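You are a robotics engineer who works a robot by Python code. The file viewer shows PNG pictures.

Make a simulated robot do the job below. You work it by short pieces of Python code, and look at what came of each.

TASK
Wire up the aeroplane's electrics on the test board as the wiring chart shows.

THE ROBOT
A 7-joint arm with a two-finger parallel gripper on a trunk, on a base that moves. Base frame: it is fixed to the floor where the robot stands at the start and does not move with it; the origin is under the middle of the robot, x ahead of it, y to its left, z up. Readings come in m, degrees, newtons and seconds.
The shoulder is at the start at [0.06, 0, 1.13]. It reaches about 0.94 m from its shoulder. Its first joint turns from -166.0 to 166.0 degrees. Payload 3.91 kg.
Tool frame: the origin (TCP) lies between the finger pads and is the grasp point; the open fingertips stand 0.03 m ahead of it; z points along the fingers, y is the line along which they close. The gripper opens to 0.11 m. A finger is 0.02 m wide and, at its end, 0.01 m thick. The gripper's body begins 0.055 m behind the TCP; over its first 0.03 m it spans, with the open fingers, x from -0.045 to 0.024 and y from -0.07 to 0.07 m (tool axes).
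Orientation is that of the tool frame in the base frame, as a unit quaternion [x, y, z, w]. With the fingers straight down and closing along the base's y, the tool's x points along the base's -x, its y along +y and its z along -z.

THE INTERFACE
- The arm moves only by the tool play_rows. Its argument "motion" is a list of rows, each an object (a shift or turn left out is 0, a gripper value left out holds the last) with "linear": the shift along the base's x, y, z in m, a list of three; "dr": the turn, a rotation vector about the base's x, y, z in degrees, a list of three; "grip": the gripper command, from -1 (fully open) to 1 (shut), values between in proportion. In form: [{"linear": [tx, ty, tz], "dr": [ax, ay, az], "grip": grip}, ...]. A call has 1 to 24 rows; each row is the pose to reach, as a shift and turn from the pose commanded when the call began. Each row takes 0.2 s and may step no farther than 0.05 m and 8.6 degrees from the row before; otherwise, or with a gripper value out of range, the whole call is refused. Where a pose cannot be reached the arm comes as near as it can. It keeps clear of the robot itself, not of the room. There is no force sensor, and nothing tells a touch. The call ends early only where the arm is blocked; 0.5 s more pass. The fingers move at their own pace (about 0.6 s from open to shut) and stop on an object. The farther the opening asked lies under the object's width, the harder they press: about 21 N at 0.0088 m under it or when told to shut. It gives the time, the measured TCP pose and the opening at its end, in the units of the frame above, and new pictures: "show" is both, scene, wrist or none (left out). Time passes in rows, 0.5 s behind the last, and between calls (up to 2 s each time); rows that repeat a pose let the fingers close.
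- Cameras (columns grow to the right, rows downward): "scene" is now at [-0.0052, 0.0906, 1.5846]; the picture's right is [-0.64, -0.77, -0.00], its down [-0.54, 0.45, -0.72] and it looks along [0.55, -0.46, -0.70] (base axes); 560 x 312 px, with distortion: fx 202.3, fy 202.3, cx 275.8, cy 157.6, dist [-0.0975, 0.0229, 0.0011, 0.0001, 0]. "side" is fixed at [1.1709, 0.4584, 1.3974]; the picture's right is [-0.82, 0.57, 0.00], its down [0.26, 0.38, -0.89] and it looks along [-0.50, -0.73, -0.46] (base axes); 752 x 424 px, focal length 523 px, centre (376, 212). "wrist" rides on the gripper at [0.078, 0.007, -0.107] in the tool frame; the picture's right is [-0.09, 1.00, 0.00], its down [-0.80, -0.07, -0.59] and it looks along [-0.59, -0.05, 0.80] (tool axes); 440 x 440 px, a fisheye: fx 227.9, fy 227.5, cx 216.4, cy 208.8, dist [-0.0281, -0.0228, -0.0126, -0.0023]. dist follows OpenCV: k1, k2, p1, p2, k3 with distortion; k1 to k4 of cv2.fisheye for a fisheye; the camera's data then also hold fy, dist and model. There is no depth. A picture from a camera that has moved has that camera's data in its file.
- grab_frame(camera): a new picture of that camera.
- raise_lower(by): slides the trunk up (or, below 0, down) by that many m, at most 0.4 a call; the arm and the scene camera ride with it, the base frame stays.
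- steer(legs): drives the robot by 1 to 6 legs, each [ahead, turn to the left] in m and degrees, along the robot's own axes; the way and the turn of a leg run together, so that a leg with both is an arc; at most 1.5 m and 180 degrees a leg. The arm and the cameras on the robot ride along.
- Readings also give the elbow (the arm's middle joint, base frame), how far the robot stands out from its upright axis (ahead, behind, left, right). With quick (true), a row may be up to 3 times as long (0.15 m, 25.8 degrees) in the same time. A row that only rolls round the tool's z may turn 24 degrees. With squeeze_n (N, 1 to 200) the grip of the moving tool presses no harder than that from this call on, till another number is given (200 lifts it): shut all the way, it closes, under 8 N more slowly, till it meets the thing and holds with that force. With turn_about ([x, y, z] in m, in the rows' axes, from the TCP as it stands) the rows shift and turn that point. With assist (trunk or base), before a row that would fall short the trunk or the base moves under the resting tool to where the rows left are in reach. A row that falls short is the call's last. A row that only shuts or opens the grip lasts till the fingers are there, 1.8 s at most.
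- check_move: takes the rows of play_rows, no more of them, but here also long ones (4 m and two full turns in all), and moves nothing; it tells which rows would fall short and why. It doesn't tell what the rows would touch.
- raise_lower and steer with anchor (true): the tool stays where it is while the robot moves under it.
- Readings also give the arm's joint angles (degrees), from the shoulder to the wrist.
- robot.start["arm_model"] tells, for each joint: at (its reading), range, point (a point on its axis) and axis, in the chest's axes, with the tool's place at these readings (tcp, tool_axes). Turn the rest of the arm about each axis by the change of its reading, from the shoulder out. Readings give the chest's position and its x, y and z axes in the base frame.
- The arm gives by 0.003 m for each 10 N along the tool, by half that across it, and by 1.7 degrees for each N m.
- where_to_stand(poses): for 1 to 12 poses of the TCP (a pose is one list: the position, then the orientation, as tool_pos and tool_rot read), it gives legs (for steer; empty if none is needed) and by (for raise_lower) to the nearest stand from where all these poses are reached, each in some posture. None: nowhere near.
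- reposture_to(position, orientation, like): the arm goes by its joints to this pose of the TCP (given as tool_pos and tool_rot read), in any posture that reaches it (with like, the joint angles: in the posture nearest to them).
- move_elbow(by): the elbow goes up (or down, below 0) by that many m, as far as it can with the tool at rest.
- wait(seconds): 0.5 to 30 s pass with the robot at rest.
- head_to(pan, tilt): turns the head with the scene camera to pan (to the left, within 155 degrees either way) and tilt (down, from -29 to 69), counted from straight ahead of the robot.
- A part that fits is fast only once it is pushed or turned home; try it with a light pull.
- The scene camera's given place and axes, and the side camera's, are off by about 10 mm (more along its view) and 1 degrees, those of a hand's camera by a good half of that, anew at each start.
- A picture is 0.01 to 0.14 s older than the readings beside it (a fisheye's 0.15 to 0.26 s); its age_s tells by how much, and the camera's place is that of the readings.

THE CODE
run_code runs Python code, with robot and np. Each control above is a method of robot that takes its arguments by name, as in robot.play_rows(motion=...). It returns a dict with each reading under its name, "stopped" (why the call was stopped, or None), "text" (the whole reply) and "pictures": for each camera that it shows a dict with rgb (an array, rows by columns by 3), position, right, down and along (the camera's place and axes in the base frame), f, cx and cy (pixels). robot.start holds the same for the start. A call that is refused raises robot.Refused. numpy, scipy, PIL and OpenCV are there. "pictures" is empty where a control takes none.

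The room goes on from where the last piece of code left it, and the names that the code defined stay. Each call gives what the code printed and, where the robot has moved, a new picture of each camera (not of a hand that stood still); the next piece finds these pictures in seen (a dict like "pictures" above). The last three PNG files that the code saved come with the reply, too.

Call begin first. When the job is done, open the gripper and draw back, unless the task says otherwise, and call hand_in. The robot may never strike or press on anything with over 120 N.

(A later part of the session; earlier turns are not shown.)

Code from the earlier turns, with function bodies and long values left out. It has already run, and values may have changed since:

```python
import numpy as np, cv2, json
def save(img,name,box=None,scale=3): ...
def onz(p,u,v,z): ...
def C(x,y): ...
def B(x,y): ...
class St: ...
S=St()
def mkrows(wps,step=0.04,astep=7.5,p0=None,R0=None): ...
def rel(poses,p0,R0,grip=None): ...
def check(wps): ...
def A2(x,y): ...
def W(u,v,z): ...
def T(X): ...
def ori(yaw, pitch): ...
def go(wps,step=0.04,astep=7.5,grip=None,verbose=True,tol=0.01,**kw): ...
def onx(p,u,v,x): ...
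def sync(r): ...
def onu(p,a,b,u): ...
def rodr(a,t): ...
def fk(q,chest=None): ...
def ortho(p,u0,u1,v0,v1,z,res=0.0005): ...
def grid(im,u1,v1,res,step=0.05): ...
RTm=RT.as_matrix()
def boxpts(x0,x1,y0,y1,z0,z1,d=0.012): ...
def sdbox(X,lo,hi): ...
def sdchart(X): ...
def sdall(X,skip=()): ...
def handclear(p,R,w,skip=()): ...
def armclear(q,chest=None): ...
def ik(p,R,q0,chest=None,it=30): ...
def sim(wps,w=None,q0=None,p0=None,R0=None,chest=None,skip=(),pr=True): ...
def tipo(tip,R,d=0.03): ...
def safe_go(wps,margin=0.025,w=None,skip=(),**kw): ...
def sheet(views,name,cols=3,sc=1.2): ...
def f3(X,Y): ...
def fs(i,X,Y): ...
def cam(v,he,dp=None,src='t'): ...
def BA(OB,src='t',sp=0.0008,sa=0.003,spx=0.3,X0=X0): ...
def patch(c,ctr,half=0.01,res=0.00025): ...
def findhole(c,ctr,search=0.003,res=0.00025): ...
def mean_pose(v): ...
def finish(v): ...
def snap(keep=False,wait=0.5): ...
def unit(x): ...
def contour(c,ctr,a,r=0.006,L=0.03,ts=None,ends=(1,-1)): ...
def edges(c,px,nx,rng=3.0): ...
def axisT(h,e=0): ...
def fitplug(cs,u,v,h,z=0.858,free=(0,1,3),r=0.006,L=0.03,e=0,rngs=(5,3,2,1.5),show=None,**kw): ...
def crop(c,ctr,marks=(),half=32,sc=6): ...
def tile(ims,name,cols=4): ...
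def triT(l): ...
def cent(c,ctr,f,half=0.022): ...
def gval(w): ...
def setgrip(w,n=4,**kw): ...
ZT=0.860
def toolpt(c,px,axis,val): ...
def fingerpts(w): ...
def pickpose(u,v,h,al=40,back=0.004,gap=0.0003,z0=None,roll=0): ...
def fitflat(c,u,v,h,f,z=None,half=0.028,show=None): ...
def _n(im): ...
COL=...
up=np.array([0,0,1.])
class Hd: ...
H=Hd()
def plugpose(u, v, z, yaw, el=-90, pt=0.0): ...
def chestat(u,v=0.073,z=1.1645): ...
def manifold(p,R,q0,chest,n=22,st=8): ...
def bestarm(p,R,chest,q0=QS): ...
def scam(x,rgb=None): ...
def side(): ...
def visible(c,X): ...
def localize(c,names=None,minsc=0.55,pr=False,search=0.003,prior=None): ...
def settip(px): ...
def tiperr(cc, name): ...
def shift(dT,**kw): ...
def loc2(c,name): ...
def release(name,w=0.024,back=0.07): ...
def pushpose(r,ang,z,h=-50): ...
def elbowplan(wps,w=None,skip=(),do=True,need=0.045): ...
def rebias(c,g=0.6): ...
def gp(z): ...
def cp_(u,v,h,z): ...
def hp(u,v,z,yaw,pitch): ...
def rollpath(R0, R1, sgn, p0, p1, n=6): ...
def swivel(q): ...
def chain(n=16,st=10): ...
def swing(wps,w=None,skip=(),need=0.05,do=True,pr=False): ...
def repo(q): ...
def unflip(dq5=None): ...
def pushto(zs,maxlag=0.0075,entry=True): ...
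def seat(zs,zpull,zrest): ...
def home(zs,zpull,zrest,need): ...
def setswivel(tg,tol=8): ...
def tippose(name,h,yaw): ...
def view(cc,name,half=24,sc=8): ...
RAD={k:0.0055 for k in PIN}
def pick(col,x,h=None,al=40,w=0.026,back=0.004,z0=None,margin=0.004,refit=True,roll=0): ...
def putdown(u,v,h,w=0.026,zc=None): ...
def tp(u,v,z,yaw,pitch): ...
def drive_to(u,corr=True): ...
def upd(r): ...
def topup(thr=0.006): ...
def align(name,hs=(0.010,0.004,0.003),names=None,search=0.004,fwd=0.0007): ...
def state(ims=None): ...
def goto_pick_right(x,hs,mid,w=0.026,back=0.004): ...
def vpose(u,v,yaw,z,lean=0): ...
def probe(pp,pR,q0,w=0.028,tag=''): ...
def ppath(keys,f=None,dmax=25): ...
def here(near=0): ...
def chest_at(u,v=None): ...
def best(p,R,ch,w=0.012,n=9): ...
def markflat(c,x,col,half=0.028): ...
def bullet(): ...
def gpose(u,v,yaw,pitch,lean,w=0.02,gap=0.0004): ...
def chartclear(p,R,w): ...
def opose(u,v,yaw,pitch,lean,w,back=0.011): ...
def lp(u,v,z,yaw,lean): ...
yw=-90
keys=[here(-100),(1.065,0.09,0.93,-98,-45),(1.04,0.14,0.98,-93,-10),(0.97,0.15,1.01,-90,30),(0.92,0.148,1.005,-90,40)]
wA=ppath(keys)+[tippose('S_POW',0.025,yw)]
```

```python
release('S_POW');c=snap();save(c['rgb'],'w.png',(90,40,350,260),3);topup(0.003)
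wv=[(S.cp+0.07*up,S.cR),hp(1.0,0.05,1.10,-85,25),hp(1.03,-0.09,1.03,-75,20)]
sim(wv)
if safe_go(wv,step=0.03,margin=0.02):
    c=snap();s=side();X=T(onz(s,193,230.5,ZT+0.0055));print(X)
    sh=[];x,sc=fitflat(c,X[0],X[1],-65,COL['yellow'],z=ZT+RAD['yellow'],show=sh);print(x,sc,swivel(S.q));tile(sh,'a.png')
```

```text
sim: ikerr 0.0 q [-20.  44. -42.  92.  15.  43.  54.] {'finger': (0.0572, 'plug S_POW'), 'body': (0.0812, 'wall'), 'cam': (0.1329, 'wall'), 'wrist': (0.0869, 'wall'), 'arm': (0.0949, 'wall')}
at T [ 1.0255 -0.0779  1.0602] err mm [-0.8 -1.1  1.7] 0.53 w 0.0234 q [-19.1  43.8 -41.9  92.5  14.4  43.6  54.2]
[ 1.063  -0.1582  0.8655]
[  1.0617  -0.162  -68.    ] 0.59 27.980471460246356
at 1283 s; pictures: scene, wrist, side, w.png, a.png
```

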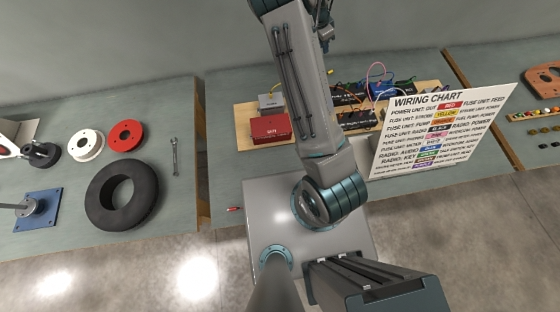

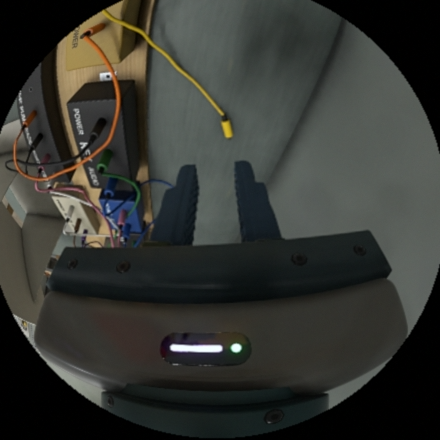

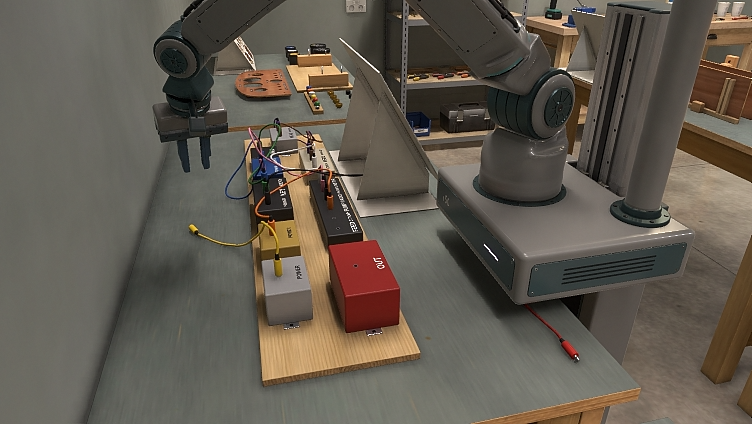

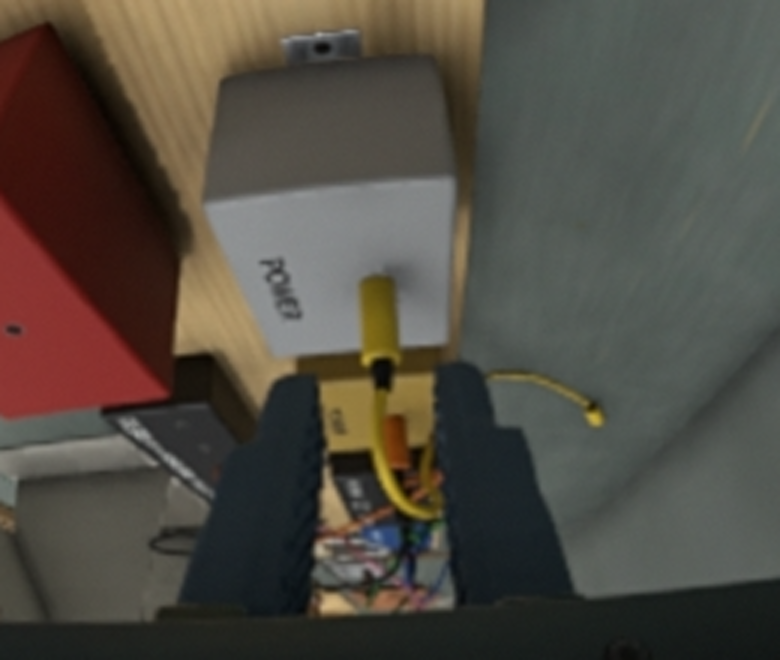

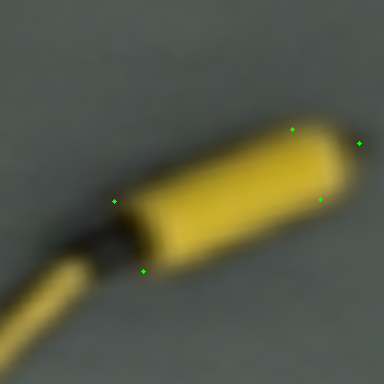

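```python
x=np.array([1.0617,-0.163,-67.])
for h in(-68,-74):
    pp,pR=pickpose(x[0],x[1],h)
    keys=[here(-75),(1.02,-0.11,1.04,-30,5),(1.01,-0.12,1.04,50,-10),(1.04,-0.15,1.0,h+180,-50)]
    wP=ppath(keys)+[(pp+0.07*up,pR),(pp,pR)];sim(wP[:-1],w=0.026);sim(wP,w=0.026)
for u in(0.2,0.25,0.3):
    print(u,best(*tippose('F_STROBE',-0.011,-42),chest_at(u)),best(*tippose('F_STROBE',0.06,-42),chest_at(u)))
```

```text
sim: ikerr 0.0002 q [-13.  56. -29.  96. -67.  23. -50.] {'finger': (0.0703, 'table'), 'body': (0.0655, 'wall'), 'cam': (0.0979, 'wall'), 'wrist': (0.0448, 'wall'), 'arm': (0.053, 'wall')}
sim: ikerr 0.0002 q [-15.  67. -32.  93. -69.  19. -41.] {'finger': (0.0003, 'table'), 'body': (0.0281, 'table'), 'cam': (0.0979, 'wall'), 'wrist': (0.0292, 'plug U_POW'), 'arm': (0.0371, 'plug U_POW')}
sim: ikerr 0.0002 q [-10.  57. -25.  92. -60.  31. -55.] {'finger': (0.0703, 'table'), 'body': (0.0595, 'wall'), 'cam': (0.0946, 'wall'), 'wrist': (0.0419, 'wall'), 'arm': (0.05, 'wall')}
sim: ikerr 0.0002 q [-11.  66. -27.  89. -62.  27. -47.] {'finger': (0.0003, 'table'), 'body': (0.0281, 'table'), 'cam': (0.0946, 'wall'), 'wrist': (0.0419, 'wall'), 'arm': (0.05, 'wall')}
0.2 (array([-49.,  78., -71., 123., 123.,  36., -52.]), 70, (0.1175, 'chart')) (array([-51.,  69., -77., 124., 109.,  35., -47.]), 65, (0.1175, 'chart'))
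0.25 (array([-45.,  64., -60., 132., 142.,  29., -81.]), 53, (0.1175, 'chart')) (array([-47.,  49., -64., 133., 132.,  19., -82.]), 43, (0.1175, 'chart'))
0.3 (array([  -7.,   38.,  -15.,  141., -152.,   33., -169.]), 9, (0.1174, 'chart')) (array([ -22.,   27.,  -32.,  142., -150.,   20., -172.]), 14, (0.1174, 'chart'))
at 1283 s; pictures: none, as the robot has not moved
```

```python
setgrip(0.026);h=-70;pp,pR=pickpose(x[0],x[1],h)
keys=[here(-75),(1.02,-0.11,1.04,-30,5),(1.01,-0.12,1.04,50,-10),(1.04,-0.15,1.0,h+180,-50)]
if safe_go(ppath(keys)+[(pp+0.07*up,pR)],step=0.025,astep=7,margin=0.02):
    topup(0.003);print(pick('yellow',x,h=h,back=0.004))
```

```text
at T [ 1.0538 -0.1433  0.9579] err mm [-0.8  0.4  0.7] 0.19 w 0.0255 q [-13.3  57.1 -29.7  95.2 -62.6  24.8 -52.8]
fit [  1.062  -0.163 -67.   ] 0.7
at pick: off [-0.4  0.6  0.1]
width 0.0109
in hand [-0.0021 -0.0001  0.0311] heading off -1.5 0.74
tip px [[214.4058 149.9098]] (crop: col=171+x/5, row=120+y/5)
True
at 1301 s; pictures: scene, wrist, side, a.png
```

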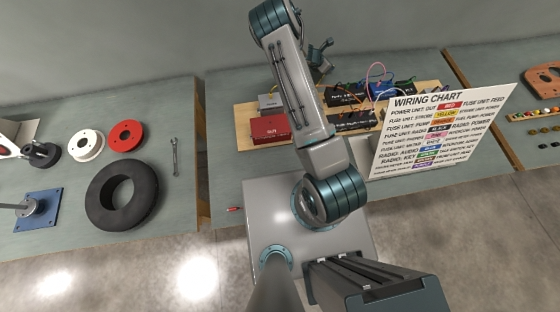

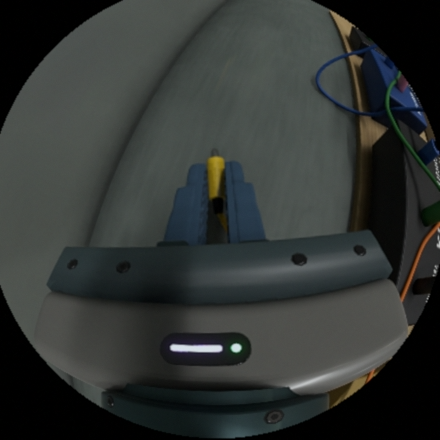

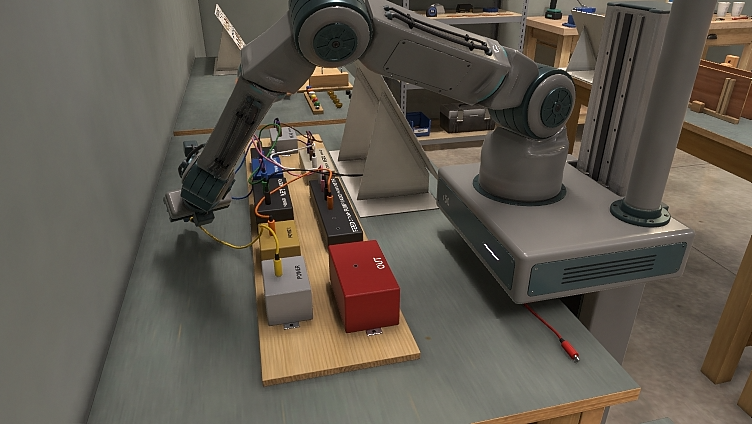

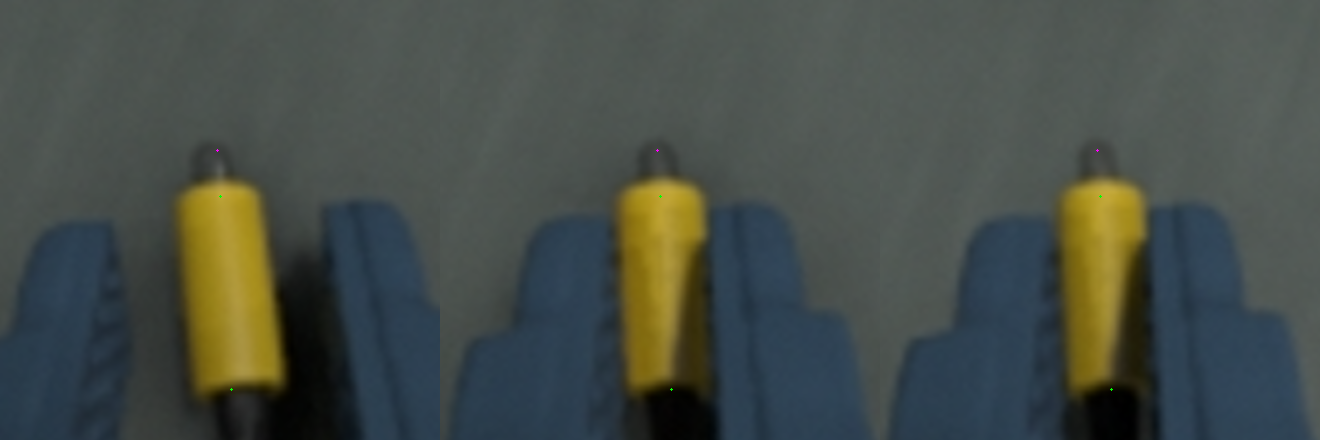

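```python
settip((214.5,147.8));H.c=H.tip-0.022*H.a
keys=[here(110),(1.05,-0.14,0.98,110,-45),(1.0,-0.10,1.07,50,-10),(0.95,-0.08,1.10,-20,10),(0.86,-0.07,1.10,-55,20)]
wA=ppath(keys);sim(wA)
if safe_go(wA,step=0.025,astep=7,margin=0.02):
    topup(0.002);setswivel(55)
    r=upd(robot.steer(legs=[[-0.24,0]],anchor=True));print(r['stopped'],T(np.array(r['chest position'])),T(S.p-S.cp),S.q,swivel(S.q))
    yw=-45
    keys=[here(-55),(0.82,-0.07,1.05,-50,35)]
    wB=ppath(keys)+[tippose('F_STROBE',0.06,yw),tippose('F_STROBE',0.025,yw)]
    sim(wB);sim(wB+[tippose('F_STROBE',-0.012,yw)])
    s=side();save(s['rgb'],'s.png',(200,80,420,300),4)
```

```text
tip [0.0128 0.0005 0.0489] along 0.02322008736846698
sim: ikerr 0.0 q [-20.   8. -34. 128. -17.  32.  54.] {'finger': (0.0515, 'table'), 'body': (0.0574, 'radio'), 'cam': (0.0985, 'wall'), 'wrist': (0.0484, 'wall'), 'arm': (0.0565, 'wall')}
at T [ 0.8552 -0.0612  1.1292] err mm [ 2.6 -0.9 -0.4] 0.27 w 0.011 q [-17.6   7.5 -32.3 127.5 -17.   31.8  54.6]
swivel 53 [-57.5  47.5 -95.8 127.4  55.7  50.  -11.9]
None [0.1633 0.074  1.1644] [-0.0004 -0.0017 -0.    ] [-30.4  62.9 -78.8  78.3  57.2  65.9  12.2] 64.63724793410351
sim: ikerr 0.0002 q [-42.  61. -61. 116. 107.  18. -46.] {'finger': (0.0251, 'plug F_PUMP'), 'body': (0.0646, 'chart'), 'cam': (0.0697, 'power'), 'wrist': (0.1022, 'chart'), 'arm': (0.1214, 'chart')}
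sim: ikerr 0.0002 q [-42.  68. -61. 115. 116.  21. -50.] {'finger': (0.0041, 'fuse'), 'body': (0.0602, 'fuse'), 'cam': (0.0547, 'power'), 'wrist': (0.0874, 'fuse'), 'arm': (0.1158, 'power')}
at 1322 s; pictures: scene, wrist, side, s.png
```

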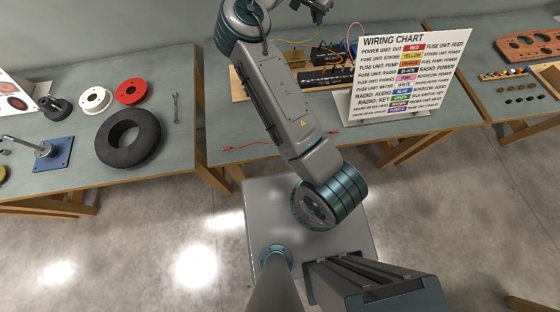

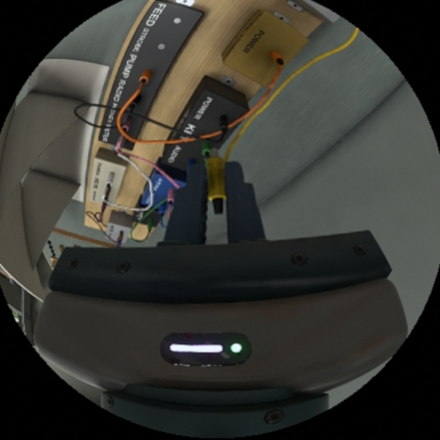

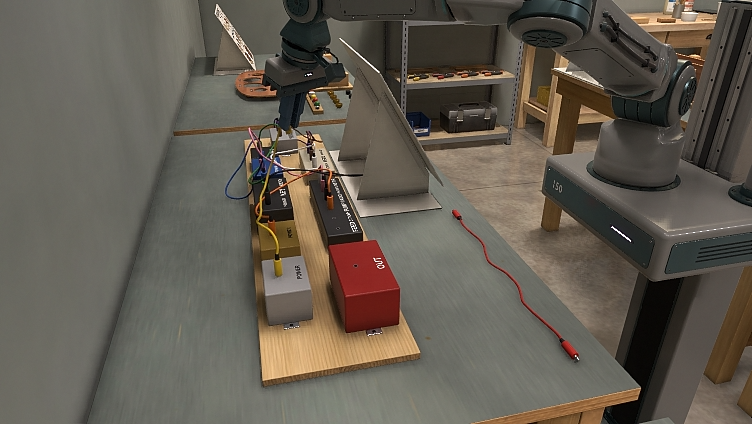

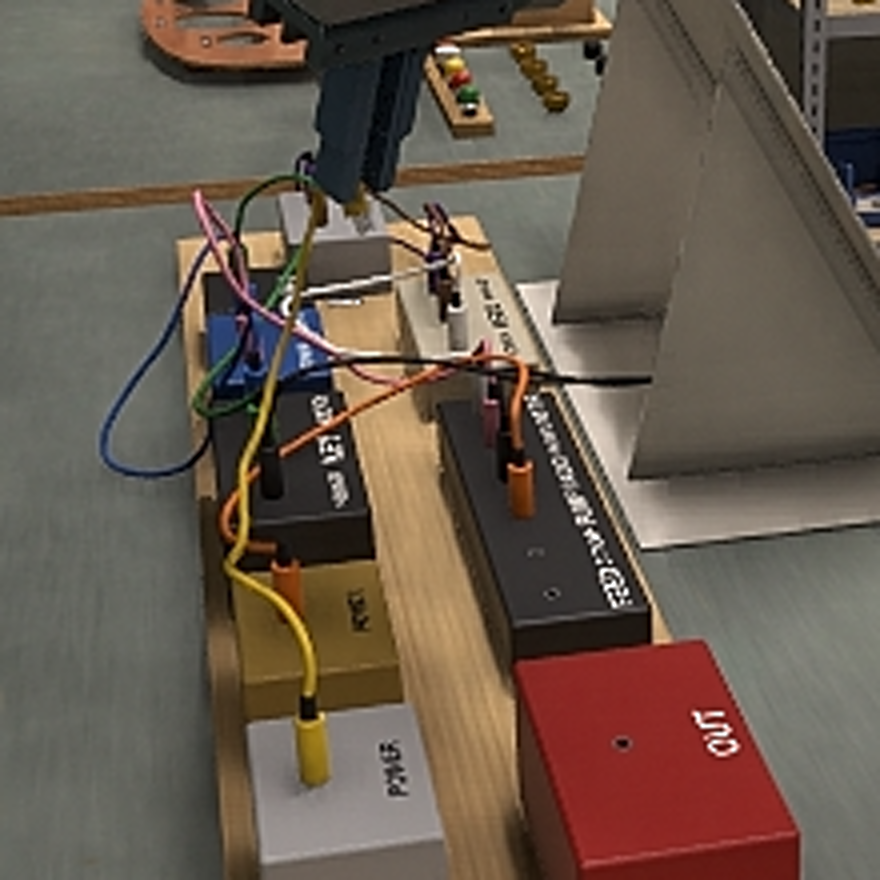

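```python
setswivel(75);topup(0.003)
sim(wB+[tippose('F_STROBE',-0.012,yw)])
if safe_go(wB,step=0.018,astep=5,margin=0.018):
    c=snap();s=side();save(s['rgb'],'s.png',(200,80,420,300),4);save(c['rgb'],'w.png',scale=2)
```

```text
swivel 72 [-31.3  67.2 -85.1  78.1  63.6  70.3   9.9]
sim: ikerr 0.0001 q [-46.  76. -69. 115. 113.  30. -40.] {'finger': (0.0041, 'fuse'), 'body': (0.0602, 'fuse'), 'cam': (0.0547, 'power'), 'wrist': (0.0874, 'fuse'), 'arm': (0.1158, 'power')}
at T [ 0.7656 -0.0512  0.9778] err mm [-0.6 -0.4  0.1] 0.25 w 0.0109 q [-47.8  74.2 -73.6 116.  105.7  32.2 -35.3]
at 1326 s; pictures: scene, wrist, side, s.png, w.png
```

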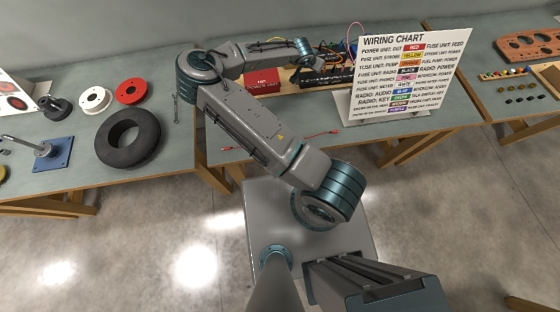

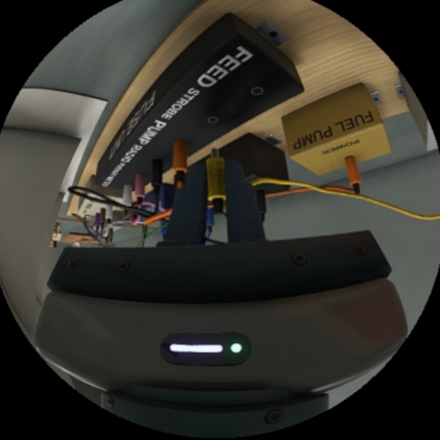

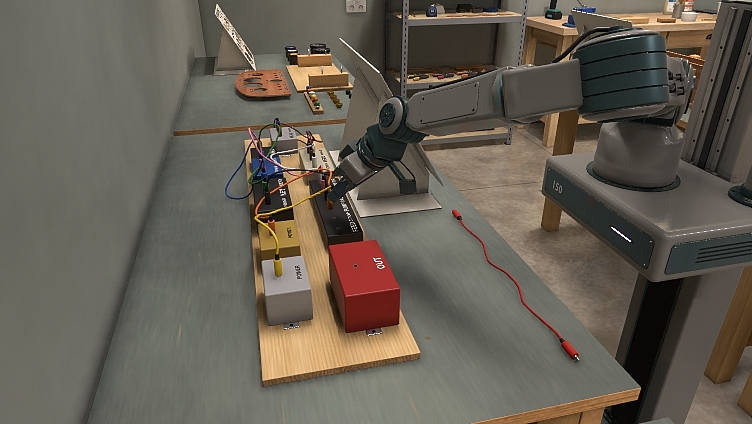

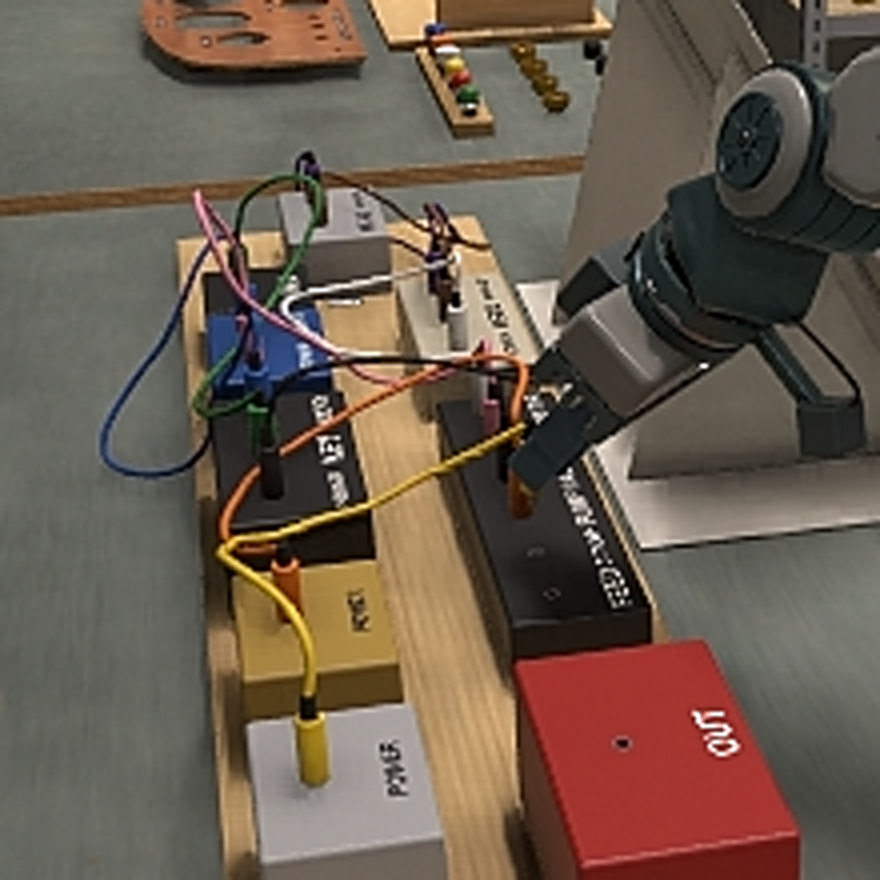

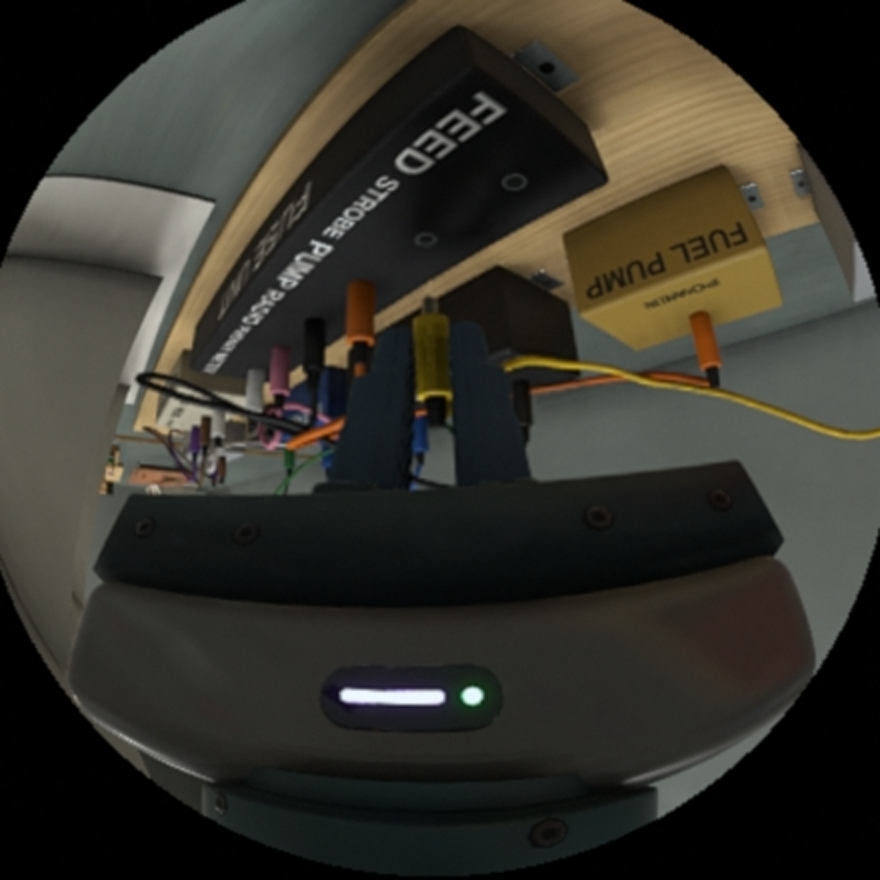

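```python
e=align('F_STROBE',names=['F_STROBE','F_FEED'],search=0.005)
```

```text
err mm [-0.02  0.48 25.41] ['F_STROBE', 'F_FEED']
  err mm [-0.53  0.94  9.9 ] ['F_STROBE', 'F_FEED']
  err mm [0.23 0.09 4.04] ['F_STROBE', 'F_FEED']
loc [('F_STROBE', 0.72), ('F_FEED', 0.91)] d mm [ 0.55 -0.06  0.34] res px 0.12
  final err mm [ 0.36 -0.85  2.8 ] True axis [ 0.0015 -0.003  -1.    ]
at 1329 s; pictures: scene, wrist, side, a.png
```

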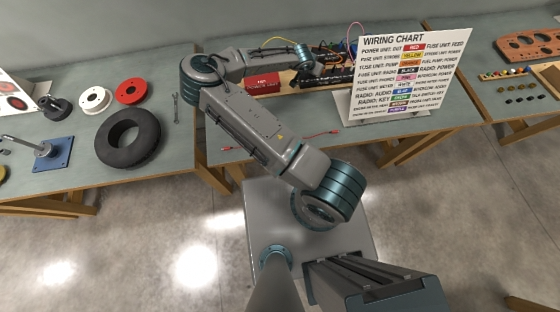

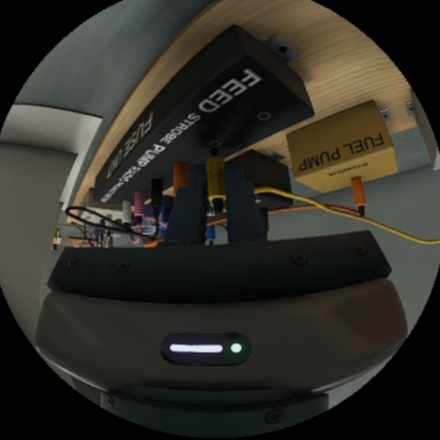

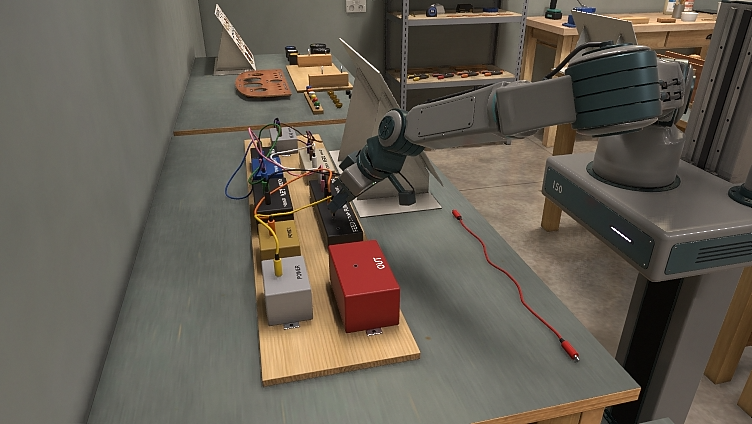

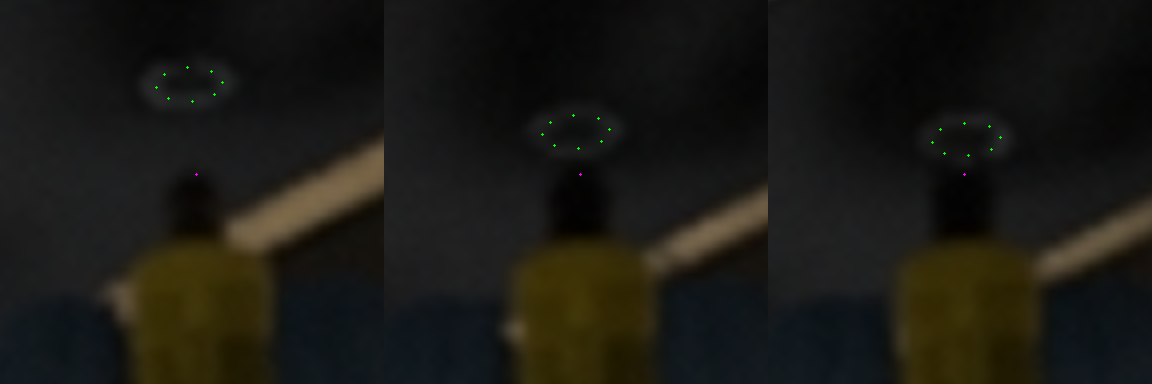

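```python
print(bullet())
```

```text
cmd [0.  0.  0.5] true [1.  0.1 0.3] lag -0.2 w 0.0109 n 1
  cmd [ 0.  0. -3.] true [ 0.4 -0.5 -1.8] lag 1.2 w 0.0109 n 1
  cmd [ 0.   0.  -5.5] true [ 0.3 -0.4 -3.7] lag 1.8 w 0.0109 n 1
  cmd [ 0.  0. -9.] true [ 0.5 -0.5 -5. ] lag 4.0 w 0.0109 n 1
  cmd [  0.   0. -12.] true [ 0.6 -0.5 -8.8] lag 3.2 w 0.0109 n 1
  cmd [  0.   0. -14.] true [  0.7  -0.6 -10.1] lag 3.9 w 0.0109 n 1
  cmd [  0.    0.  -15.5] true [  0.7  -0.6 -10.1] lag 5.4 w 0.0109 n 1
  cmd [  0.    0.  -16.5] true [ 0.3 -0.4 -9.9] lag 6.6 w 0.0109 n 1
  cmd [ 0.  0. -8.] true [ 0.4 -0.4 -9.9] lag -1.9 w 0.0109 n 1
  cmd [ 0.   0.  -9.8] true [  0.8  -0.6 -10.1] lag -0.3 w 0.0109 n 1
  cmd [  0.    0.  -16.5] true [ 0.3 -0.3 -9.9] lag 6.6 w 0.0109 n 1
  cmd [  0.   0. -11.] true [ 0.4 -0.3 -9.8] lag 1.2 w 0.0109 n 1
True
at 1342 s; pictures: scene, wrist, side, b0.png, b1.png, b.png
```

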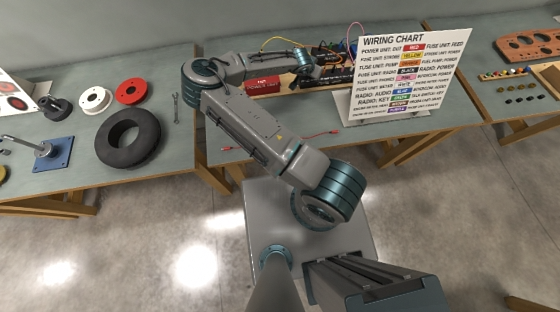

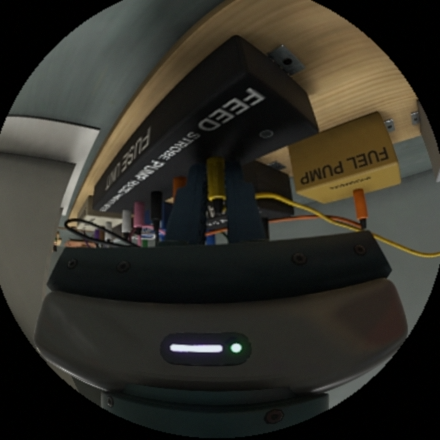

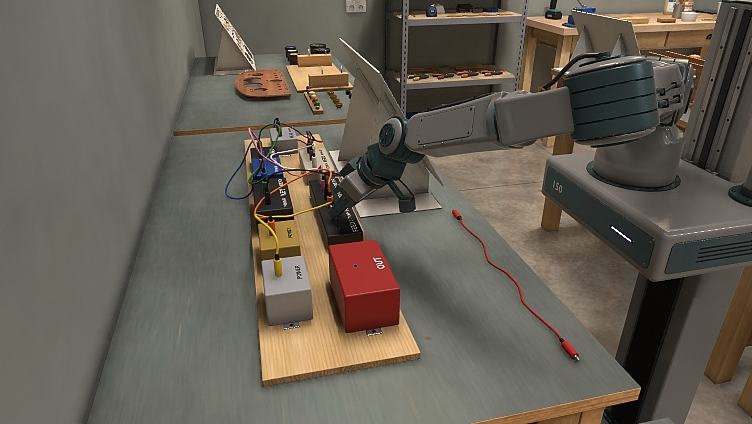

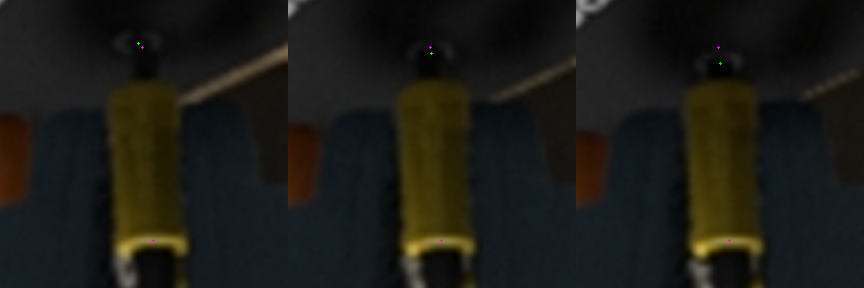

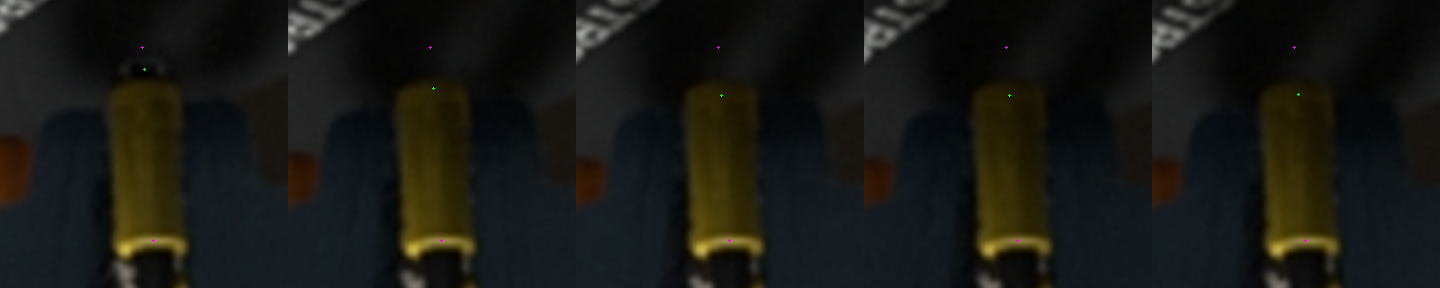

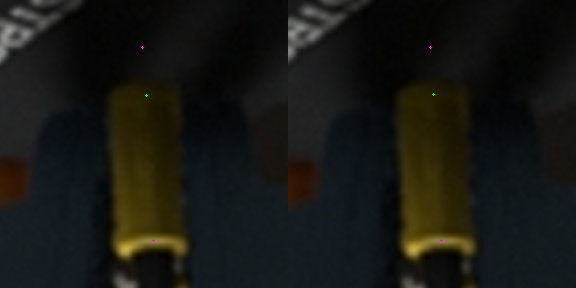

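```python
release('F_STROBE');c=snap();save(c['rgb'],'w.png',(90,40,350,260),3);topup(0.003)
x=np.array([0.504,0.351,90.]);pp,pR=pickpose(*x);setgrip(0.026)
wv=[(S.cp+0.04*up,S.cR),hp(0.66,0.06,1.08,-65,10)]
if safe_go(wv,step=0.03,margin=0.02):
    setswivel(30)
    wv=[hp(0.57,0.24,1.04,-88,-25),(pp+0.07*up,pR)];sim(wv+[(pp,pR)])
    if safe_go(wv,step=0.03):
        c=snap();sh=[];x,sc=fitflat(c,*x,COL['red'],z=ZT+RAD['red'],show=sh);print(x,sc,swivel(S.q));tile(sh,'a.png')
```

```text
at T [0.6575 0.0673 1.1107] err mm [ 0.8  1.2 -0.6] 0.22 w 0.0258 q [-64.1  58.9 -93.1 117.4  58.1  69.   14.7]
swivel 30 [-57.3  30.2 -67.7 117.3  26.2  47.8  41.7]
sim: ikerr 0.0 q [-44.  56. -25. 138. 118.  73.  -0.] {'finger': (0.0003, 'table'), 'body': (0.0281, 'table'), 'cam': (0.1423, 'table'), 'wrist': (0.0626, 'table'), 'arm': (0.0991, 'table')}
at T [0.5032 0.3297 0.9559] err mm [-0.8 -0.7 -1.3] 0.25 w 0.0258 q [-46.6  42.7 -28.6 142.5 111.   67.8   7. ]
[ 0.5055  0.349  90.    ] 0.73 19.573366107054735
at 1355 s; pictures: scene, wrist, side, w.png, a.png
```

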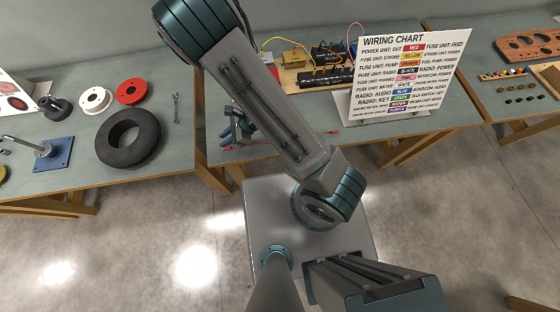

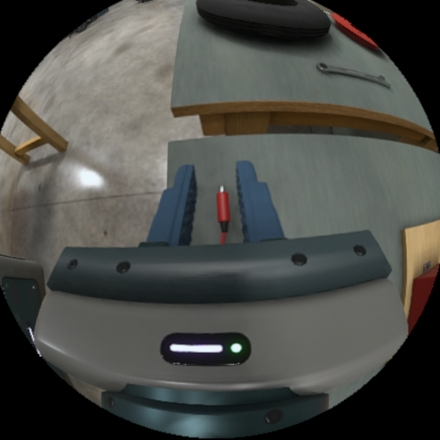

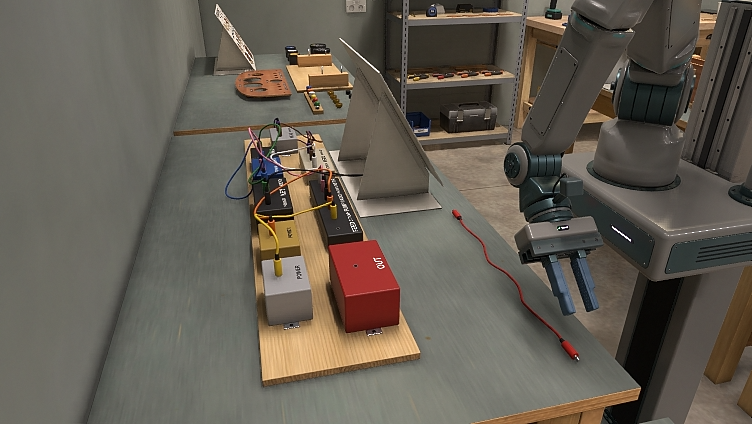

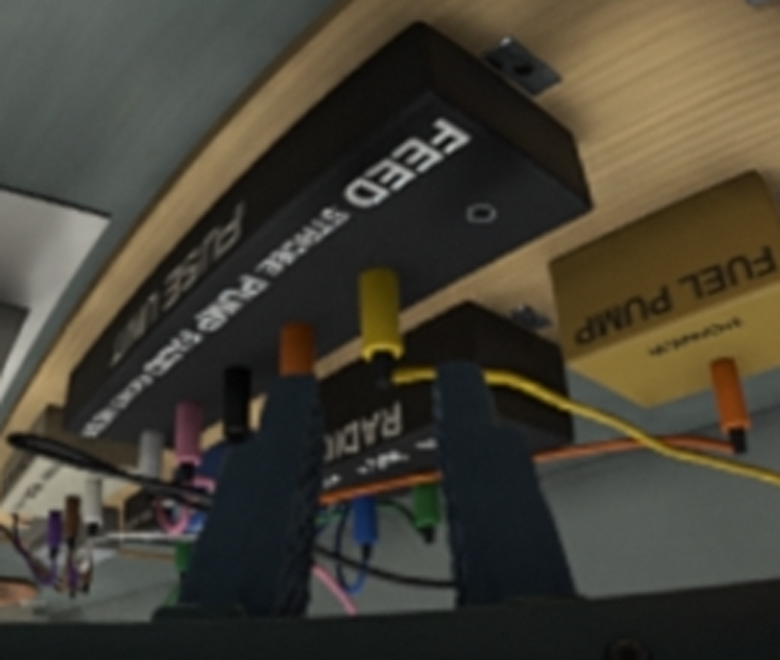

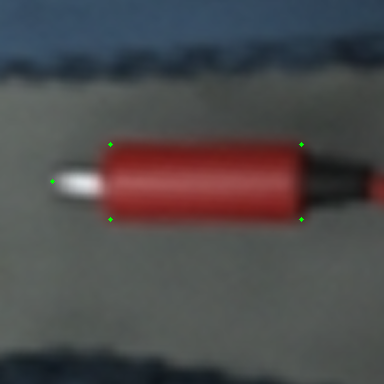

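```python
topup(0.003);print(pick('red',x,back=0.0045))
keysR=[here(-90),(0.53,0.32,0.97,-88,-40),(0.58,0.26,1.07,-75,-5),(0.58,0.24,1.18,-55,20),(0.56,0.25,1.29,-35,30)]
sim(ppath(keysR))
```

```text
fit [ 0.5052  0.3512 90.    ] 0.7
at pick: off [-0.1 -1.9  0.1]
width 0.0104
in hand [-0.0029 -0.0003  0.0304] heading off -1.5 0.69
tip px [[214.4972 151.2774]] (crop: col=171+x/5, row=120+y/5)
True
sim: ikerr 0.0002 q [-149.   18. -118.  112.  -13.   65.   71.] {'finger': (0.0491, 'table'), 'body': (0.0807, 'table'), 'cam': (0.1931, 'table'), 'wrist': (0.1162, 'table'), 'arm': (0.1553, 'table')}
at 1363 s; pictures: scene, wrist, side, a.png
```

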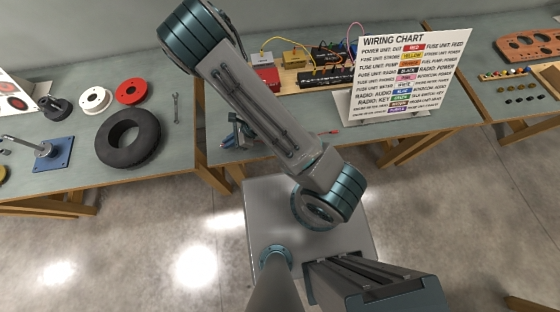

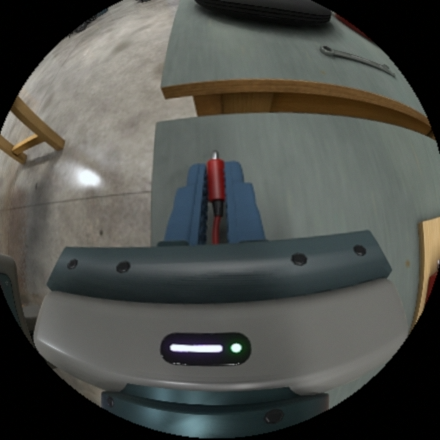

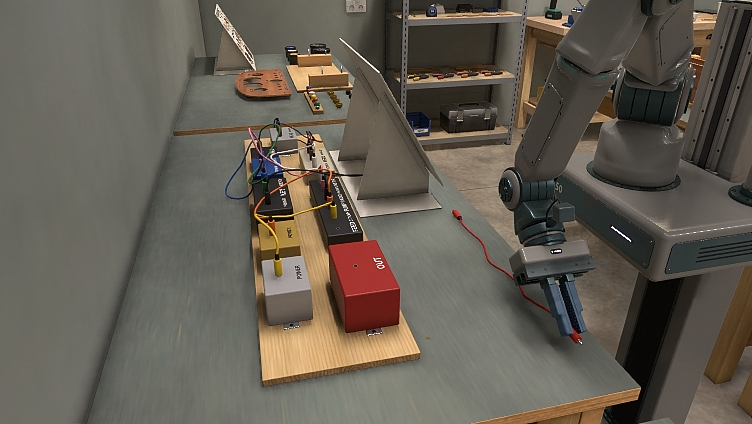

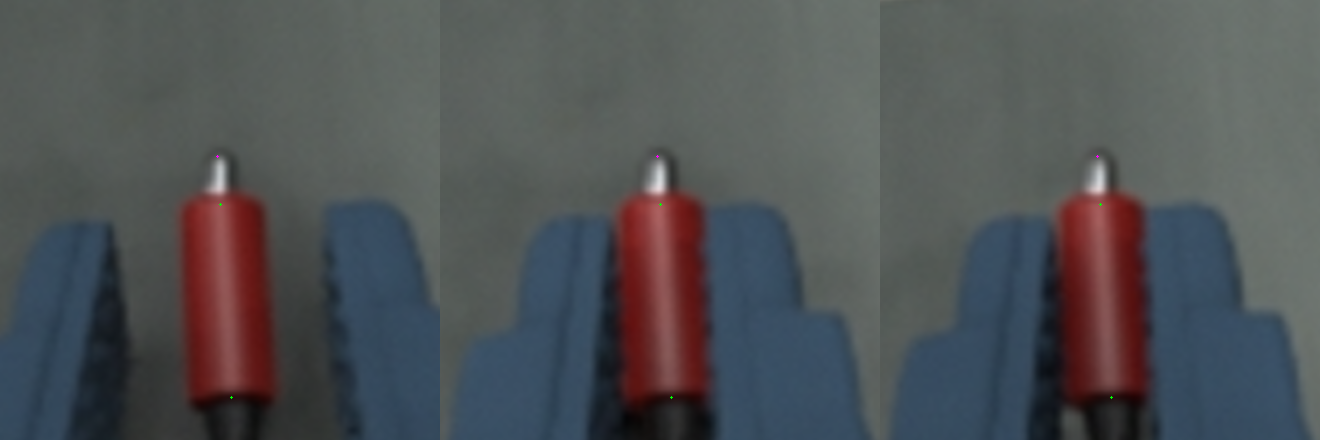

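```python
settip((214.7,149.4));H.c=H.tip-0.022*H.a
if safe_go(ppath([here(-90),(0.53,0.32,0.97,-88,-40),(0.58,0.26,1.07,-75,-5)]),step=0.025,astep=6):
    topup(0.002);r=upd(robot.steer(legs=[[-0.10,0]],anchor=True));print(r['stopped'],T(np.array(r['chest position'])),T(S.p-S.cp),S.q,swivel(S.q))
    setswivel(50)
    keysR=[here(-75),(0.58,0.24,1.18,-60,15),(0.56,0.25,1.29,-45,25)]
    sim(ppath(keysR))
    print(best(*tippose('F_FEED',-0.011,-30),None),best(*tippose('P_OUT',-0.011,-90),None))
```

```text
tip [0.0119 0.0005 0.0481] along 0.023013941628141892
at T [0.5811 0.259  1.1021] err mm [ 1.4 -0.4  0.8] 0.27 w 0.0104 q [-76.1  23.4 -60.9 121.3  33.1  51.7  70.5]
None [0.0632 0.0732 1.1643] [0.0018 0.0003 0.0009] [-59.6  35.6 -54.4 103.2  38.9  61.1  64.5] 29.51762865011196
swivel 49 [-69.4  48.6 -74.3 103.7  54.9  72.4  52.8]
sim: ikerr 0.0 q [ -95.   42. -100.   93.   25.   75.   42.] {'finger': (0.2052, 'power'), 'body': (0.2545, 'power'), 'cam': (0.33, 'power'), 'wrist': (0.2987, 'power'), 'arm': (0.2289, 'table')}
(array([-42.,  81., -71., 100., 111.,  36., -42.]), 71, (0.1225, 'power')) (array([-40.,  95., -96.,  42.,  58.,  90.,  89.]), 97, (0.1463, 'power'))
at 1371 s; pictures: scene, wrist, side
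```

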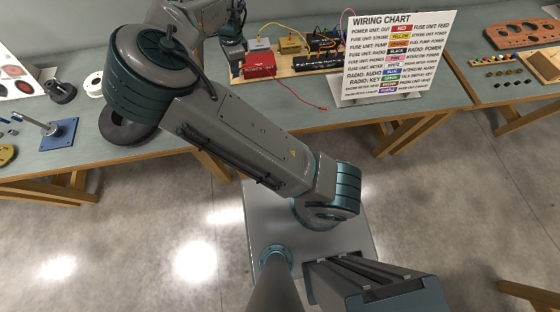

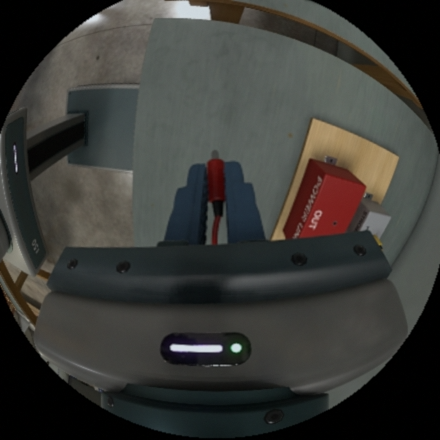

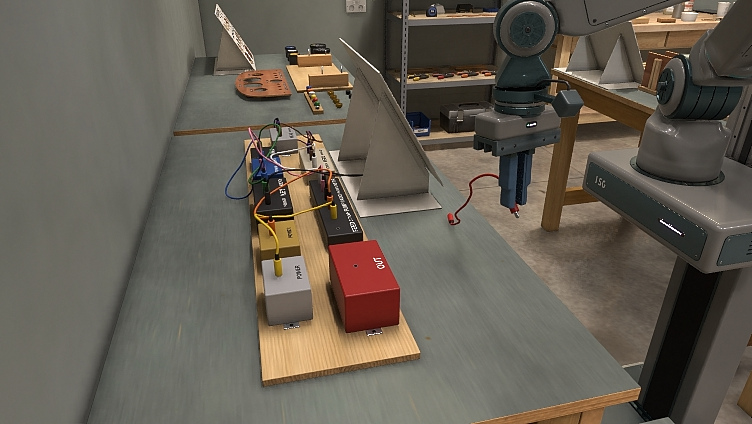

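```python
def mastgap(q):
    ch=T(np.array(S.r['chest position']));pts=fk(q)[2]@RTm;t=np.linspace(0,1,10)[:,None]
    X=np.vstack([pts[1]+(pts[3]-pts[1])*t,pts[3]+(pts[5]-pts[3])*t]);return round(float(np.hypot(X[:,0]-(ch[0]-0.075),X[:,1]-(ch[1]+0.09)).min()),3)
print(T(np.array(robot.grab_frame(camera='scene')['pictures']['scene']['position'])),T(np.array(S.r['chest position'])),mastgap(S.q))
for yw_,pt_ in((-45,25),(-60,20),(-70,20),(-80,20)):
    f=axisT(yw_)*0.085
    keysR=[here(-75),(0.60,0.22,1.18,yw_,10),(0.62-f[0],0.15-f[1],1.30,yw_,pt_),(0.61-f[0],0.27-f[1],1.25,yw_,pt_)]
    e_,q_,w_=sim(ppath(keysR[:3]),pr=False);e2,q2,w2=sim(ppath(keysR),pr=False);print(yw_,np.round(q_),mastgap(q_),np.round(q2),mastgap(q2))
print(mastgap(np.array([-79.1,48.9,-88.7,79.8,21.3,108.7,111.9])))
```

```text
[0.0478 0.2122 1.585 ] [0.0632 0.0731 1.1638] 0.162
-45 [ -94.   40. -103.   96.   24.   74.   37.] 0.141 [-96.  49. -96.  90.  31.  77.  48.] 0.138
-60 [-83.  43. -97.  85.  28.  85.  51.] 0.154 [-85.  51. -91.  79.  34.  88.  62.] 0.151
-70 [-77.  46. -94.  79.  29.  91.  60.] 0.158 [-80.  54. -89.  72.  36.  94.  72.] 0.156
-80 [-70.  49. -92.  72.  31.  97.  69.] 0.162 [-73.  56. -88.  64.  38. 101.  82.] 0.16
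0.157
at 1371 s; pictures: none, as the robot has not moved
```

```python
keysR=[here(-75),(0.59,0.22,1.18,-62,10),(0.58,0.225,1.305,-62,22)]
if safe_go(ppath(keysR),step=0.02,astep=6):
    c=snap(wait=1.5);s=side();save(s['rgb'],'s.png',(380,170,500,310),5);save(c['rgb'],'w.png',(150,0,280,130),5)
```

```text
at T [0.5733 0.2385 1.3333] err mm [0.2 1.6 0.2] 0.08 w 0.0104 q [-82.2  44.3 -96.9  83.5  27.   86.3  53. ]
at 1376 s; pictures: scene, wrist, side, s.png, w.png
```

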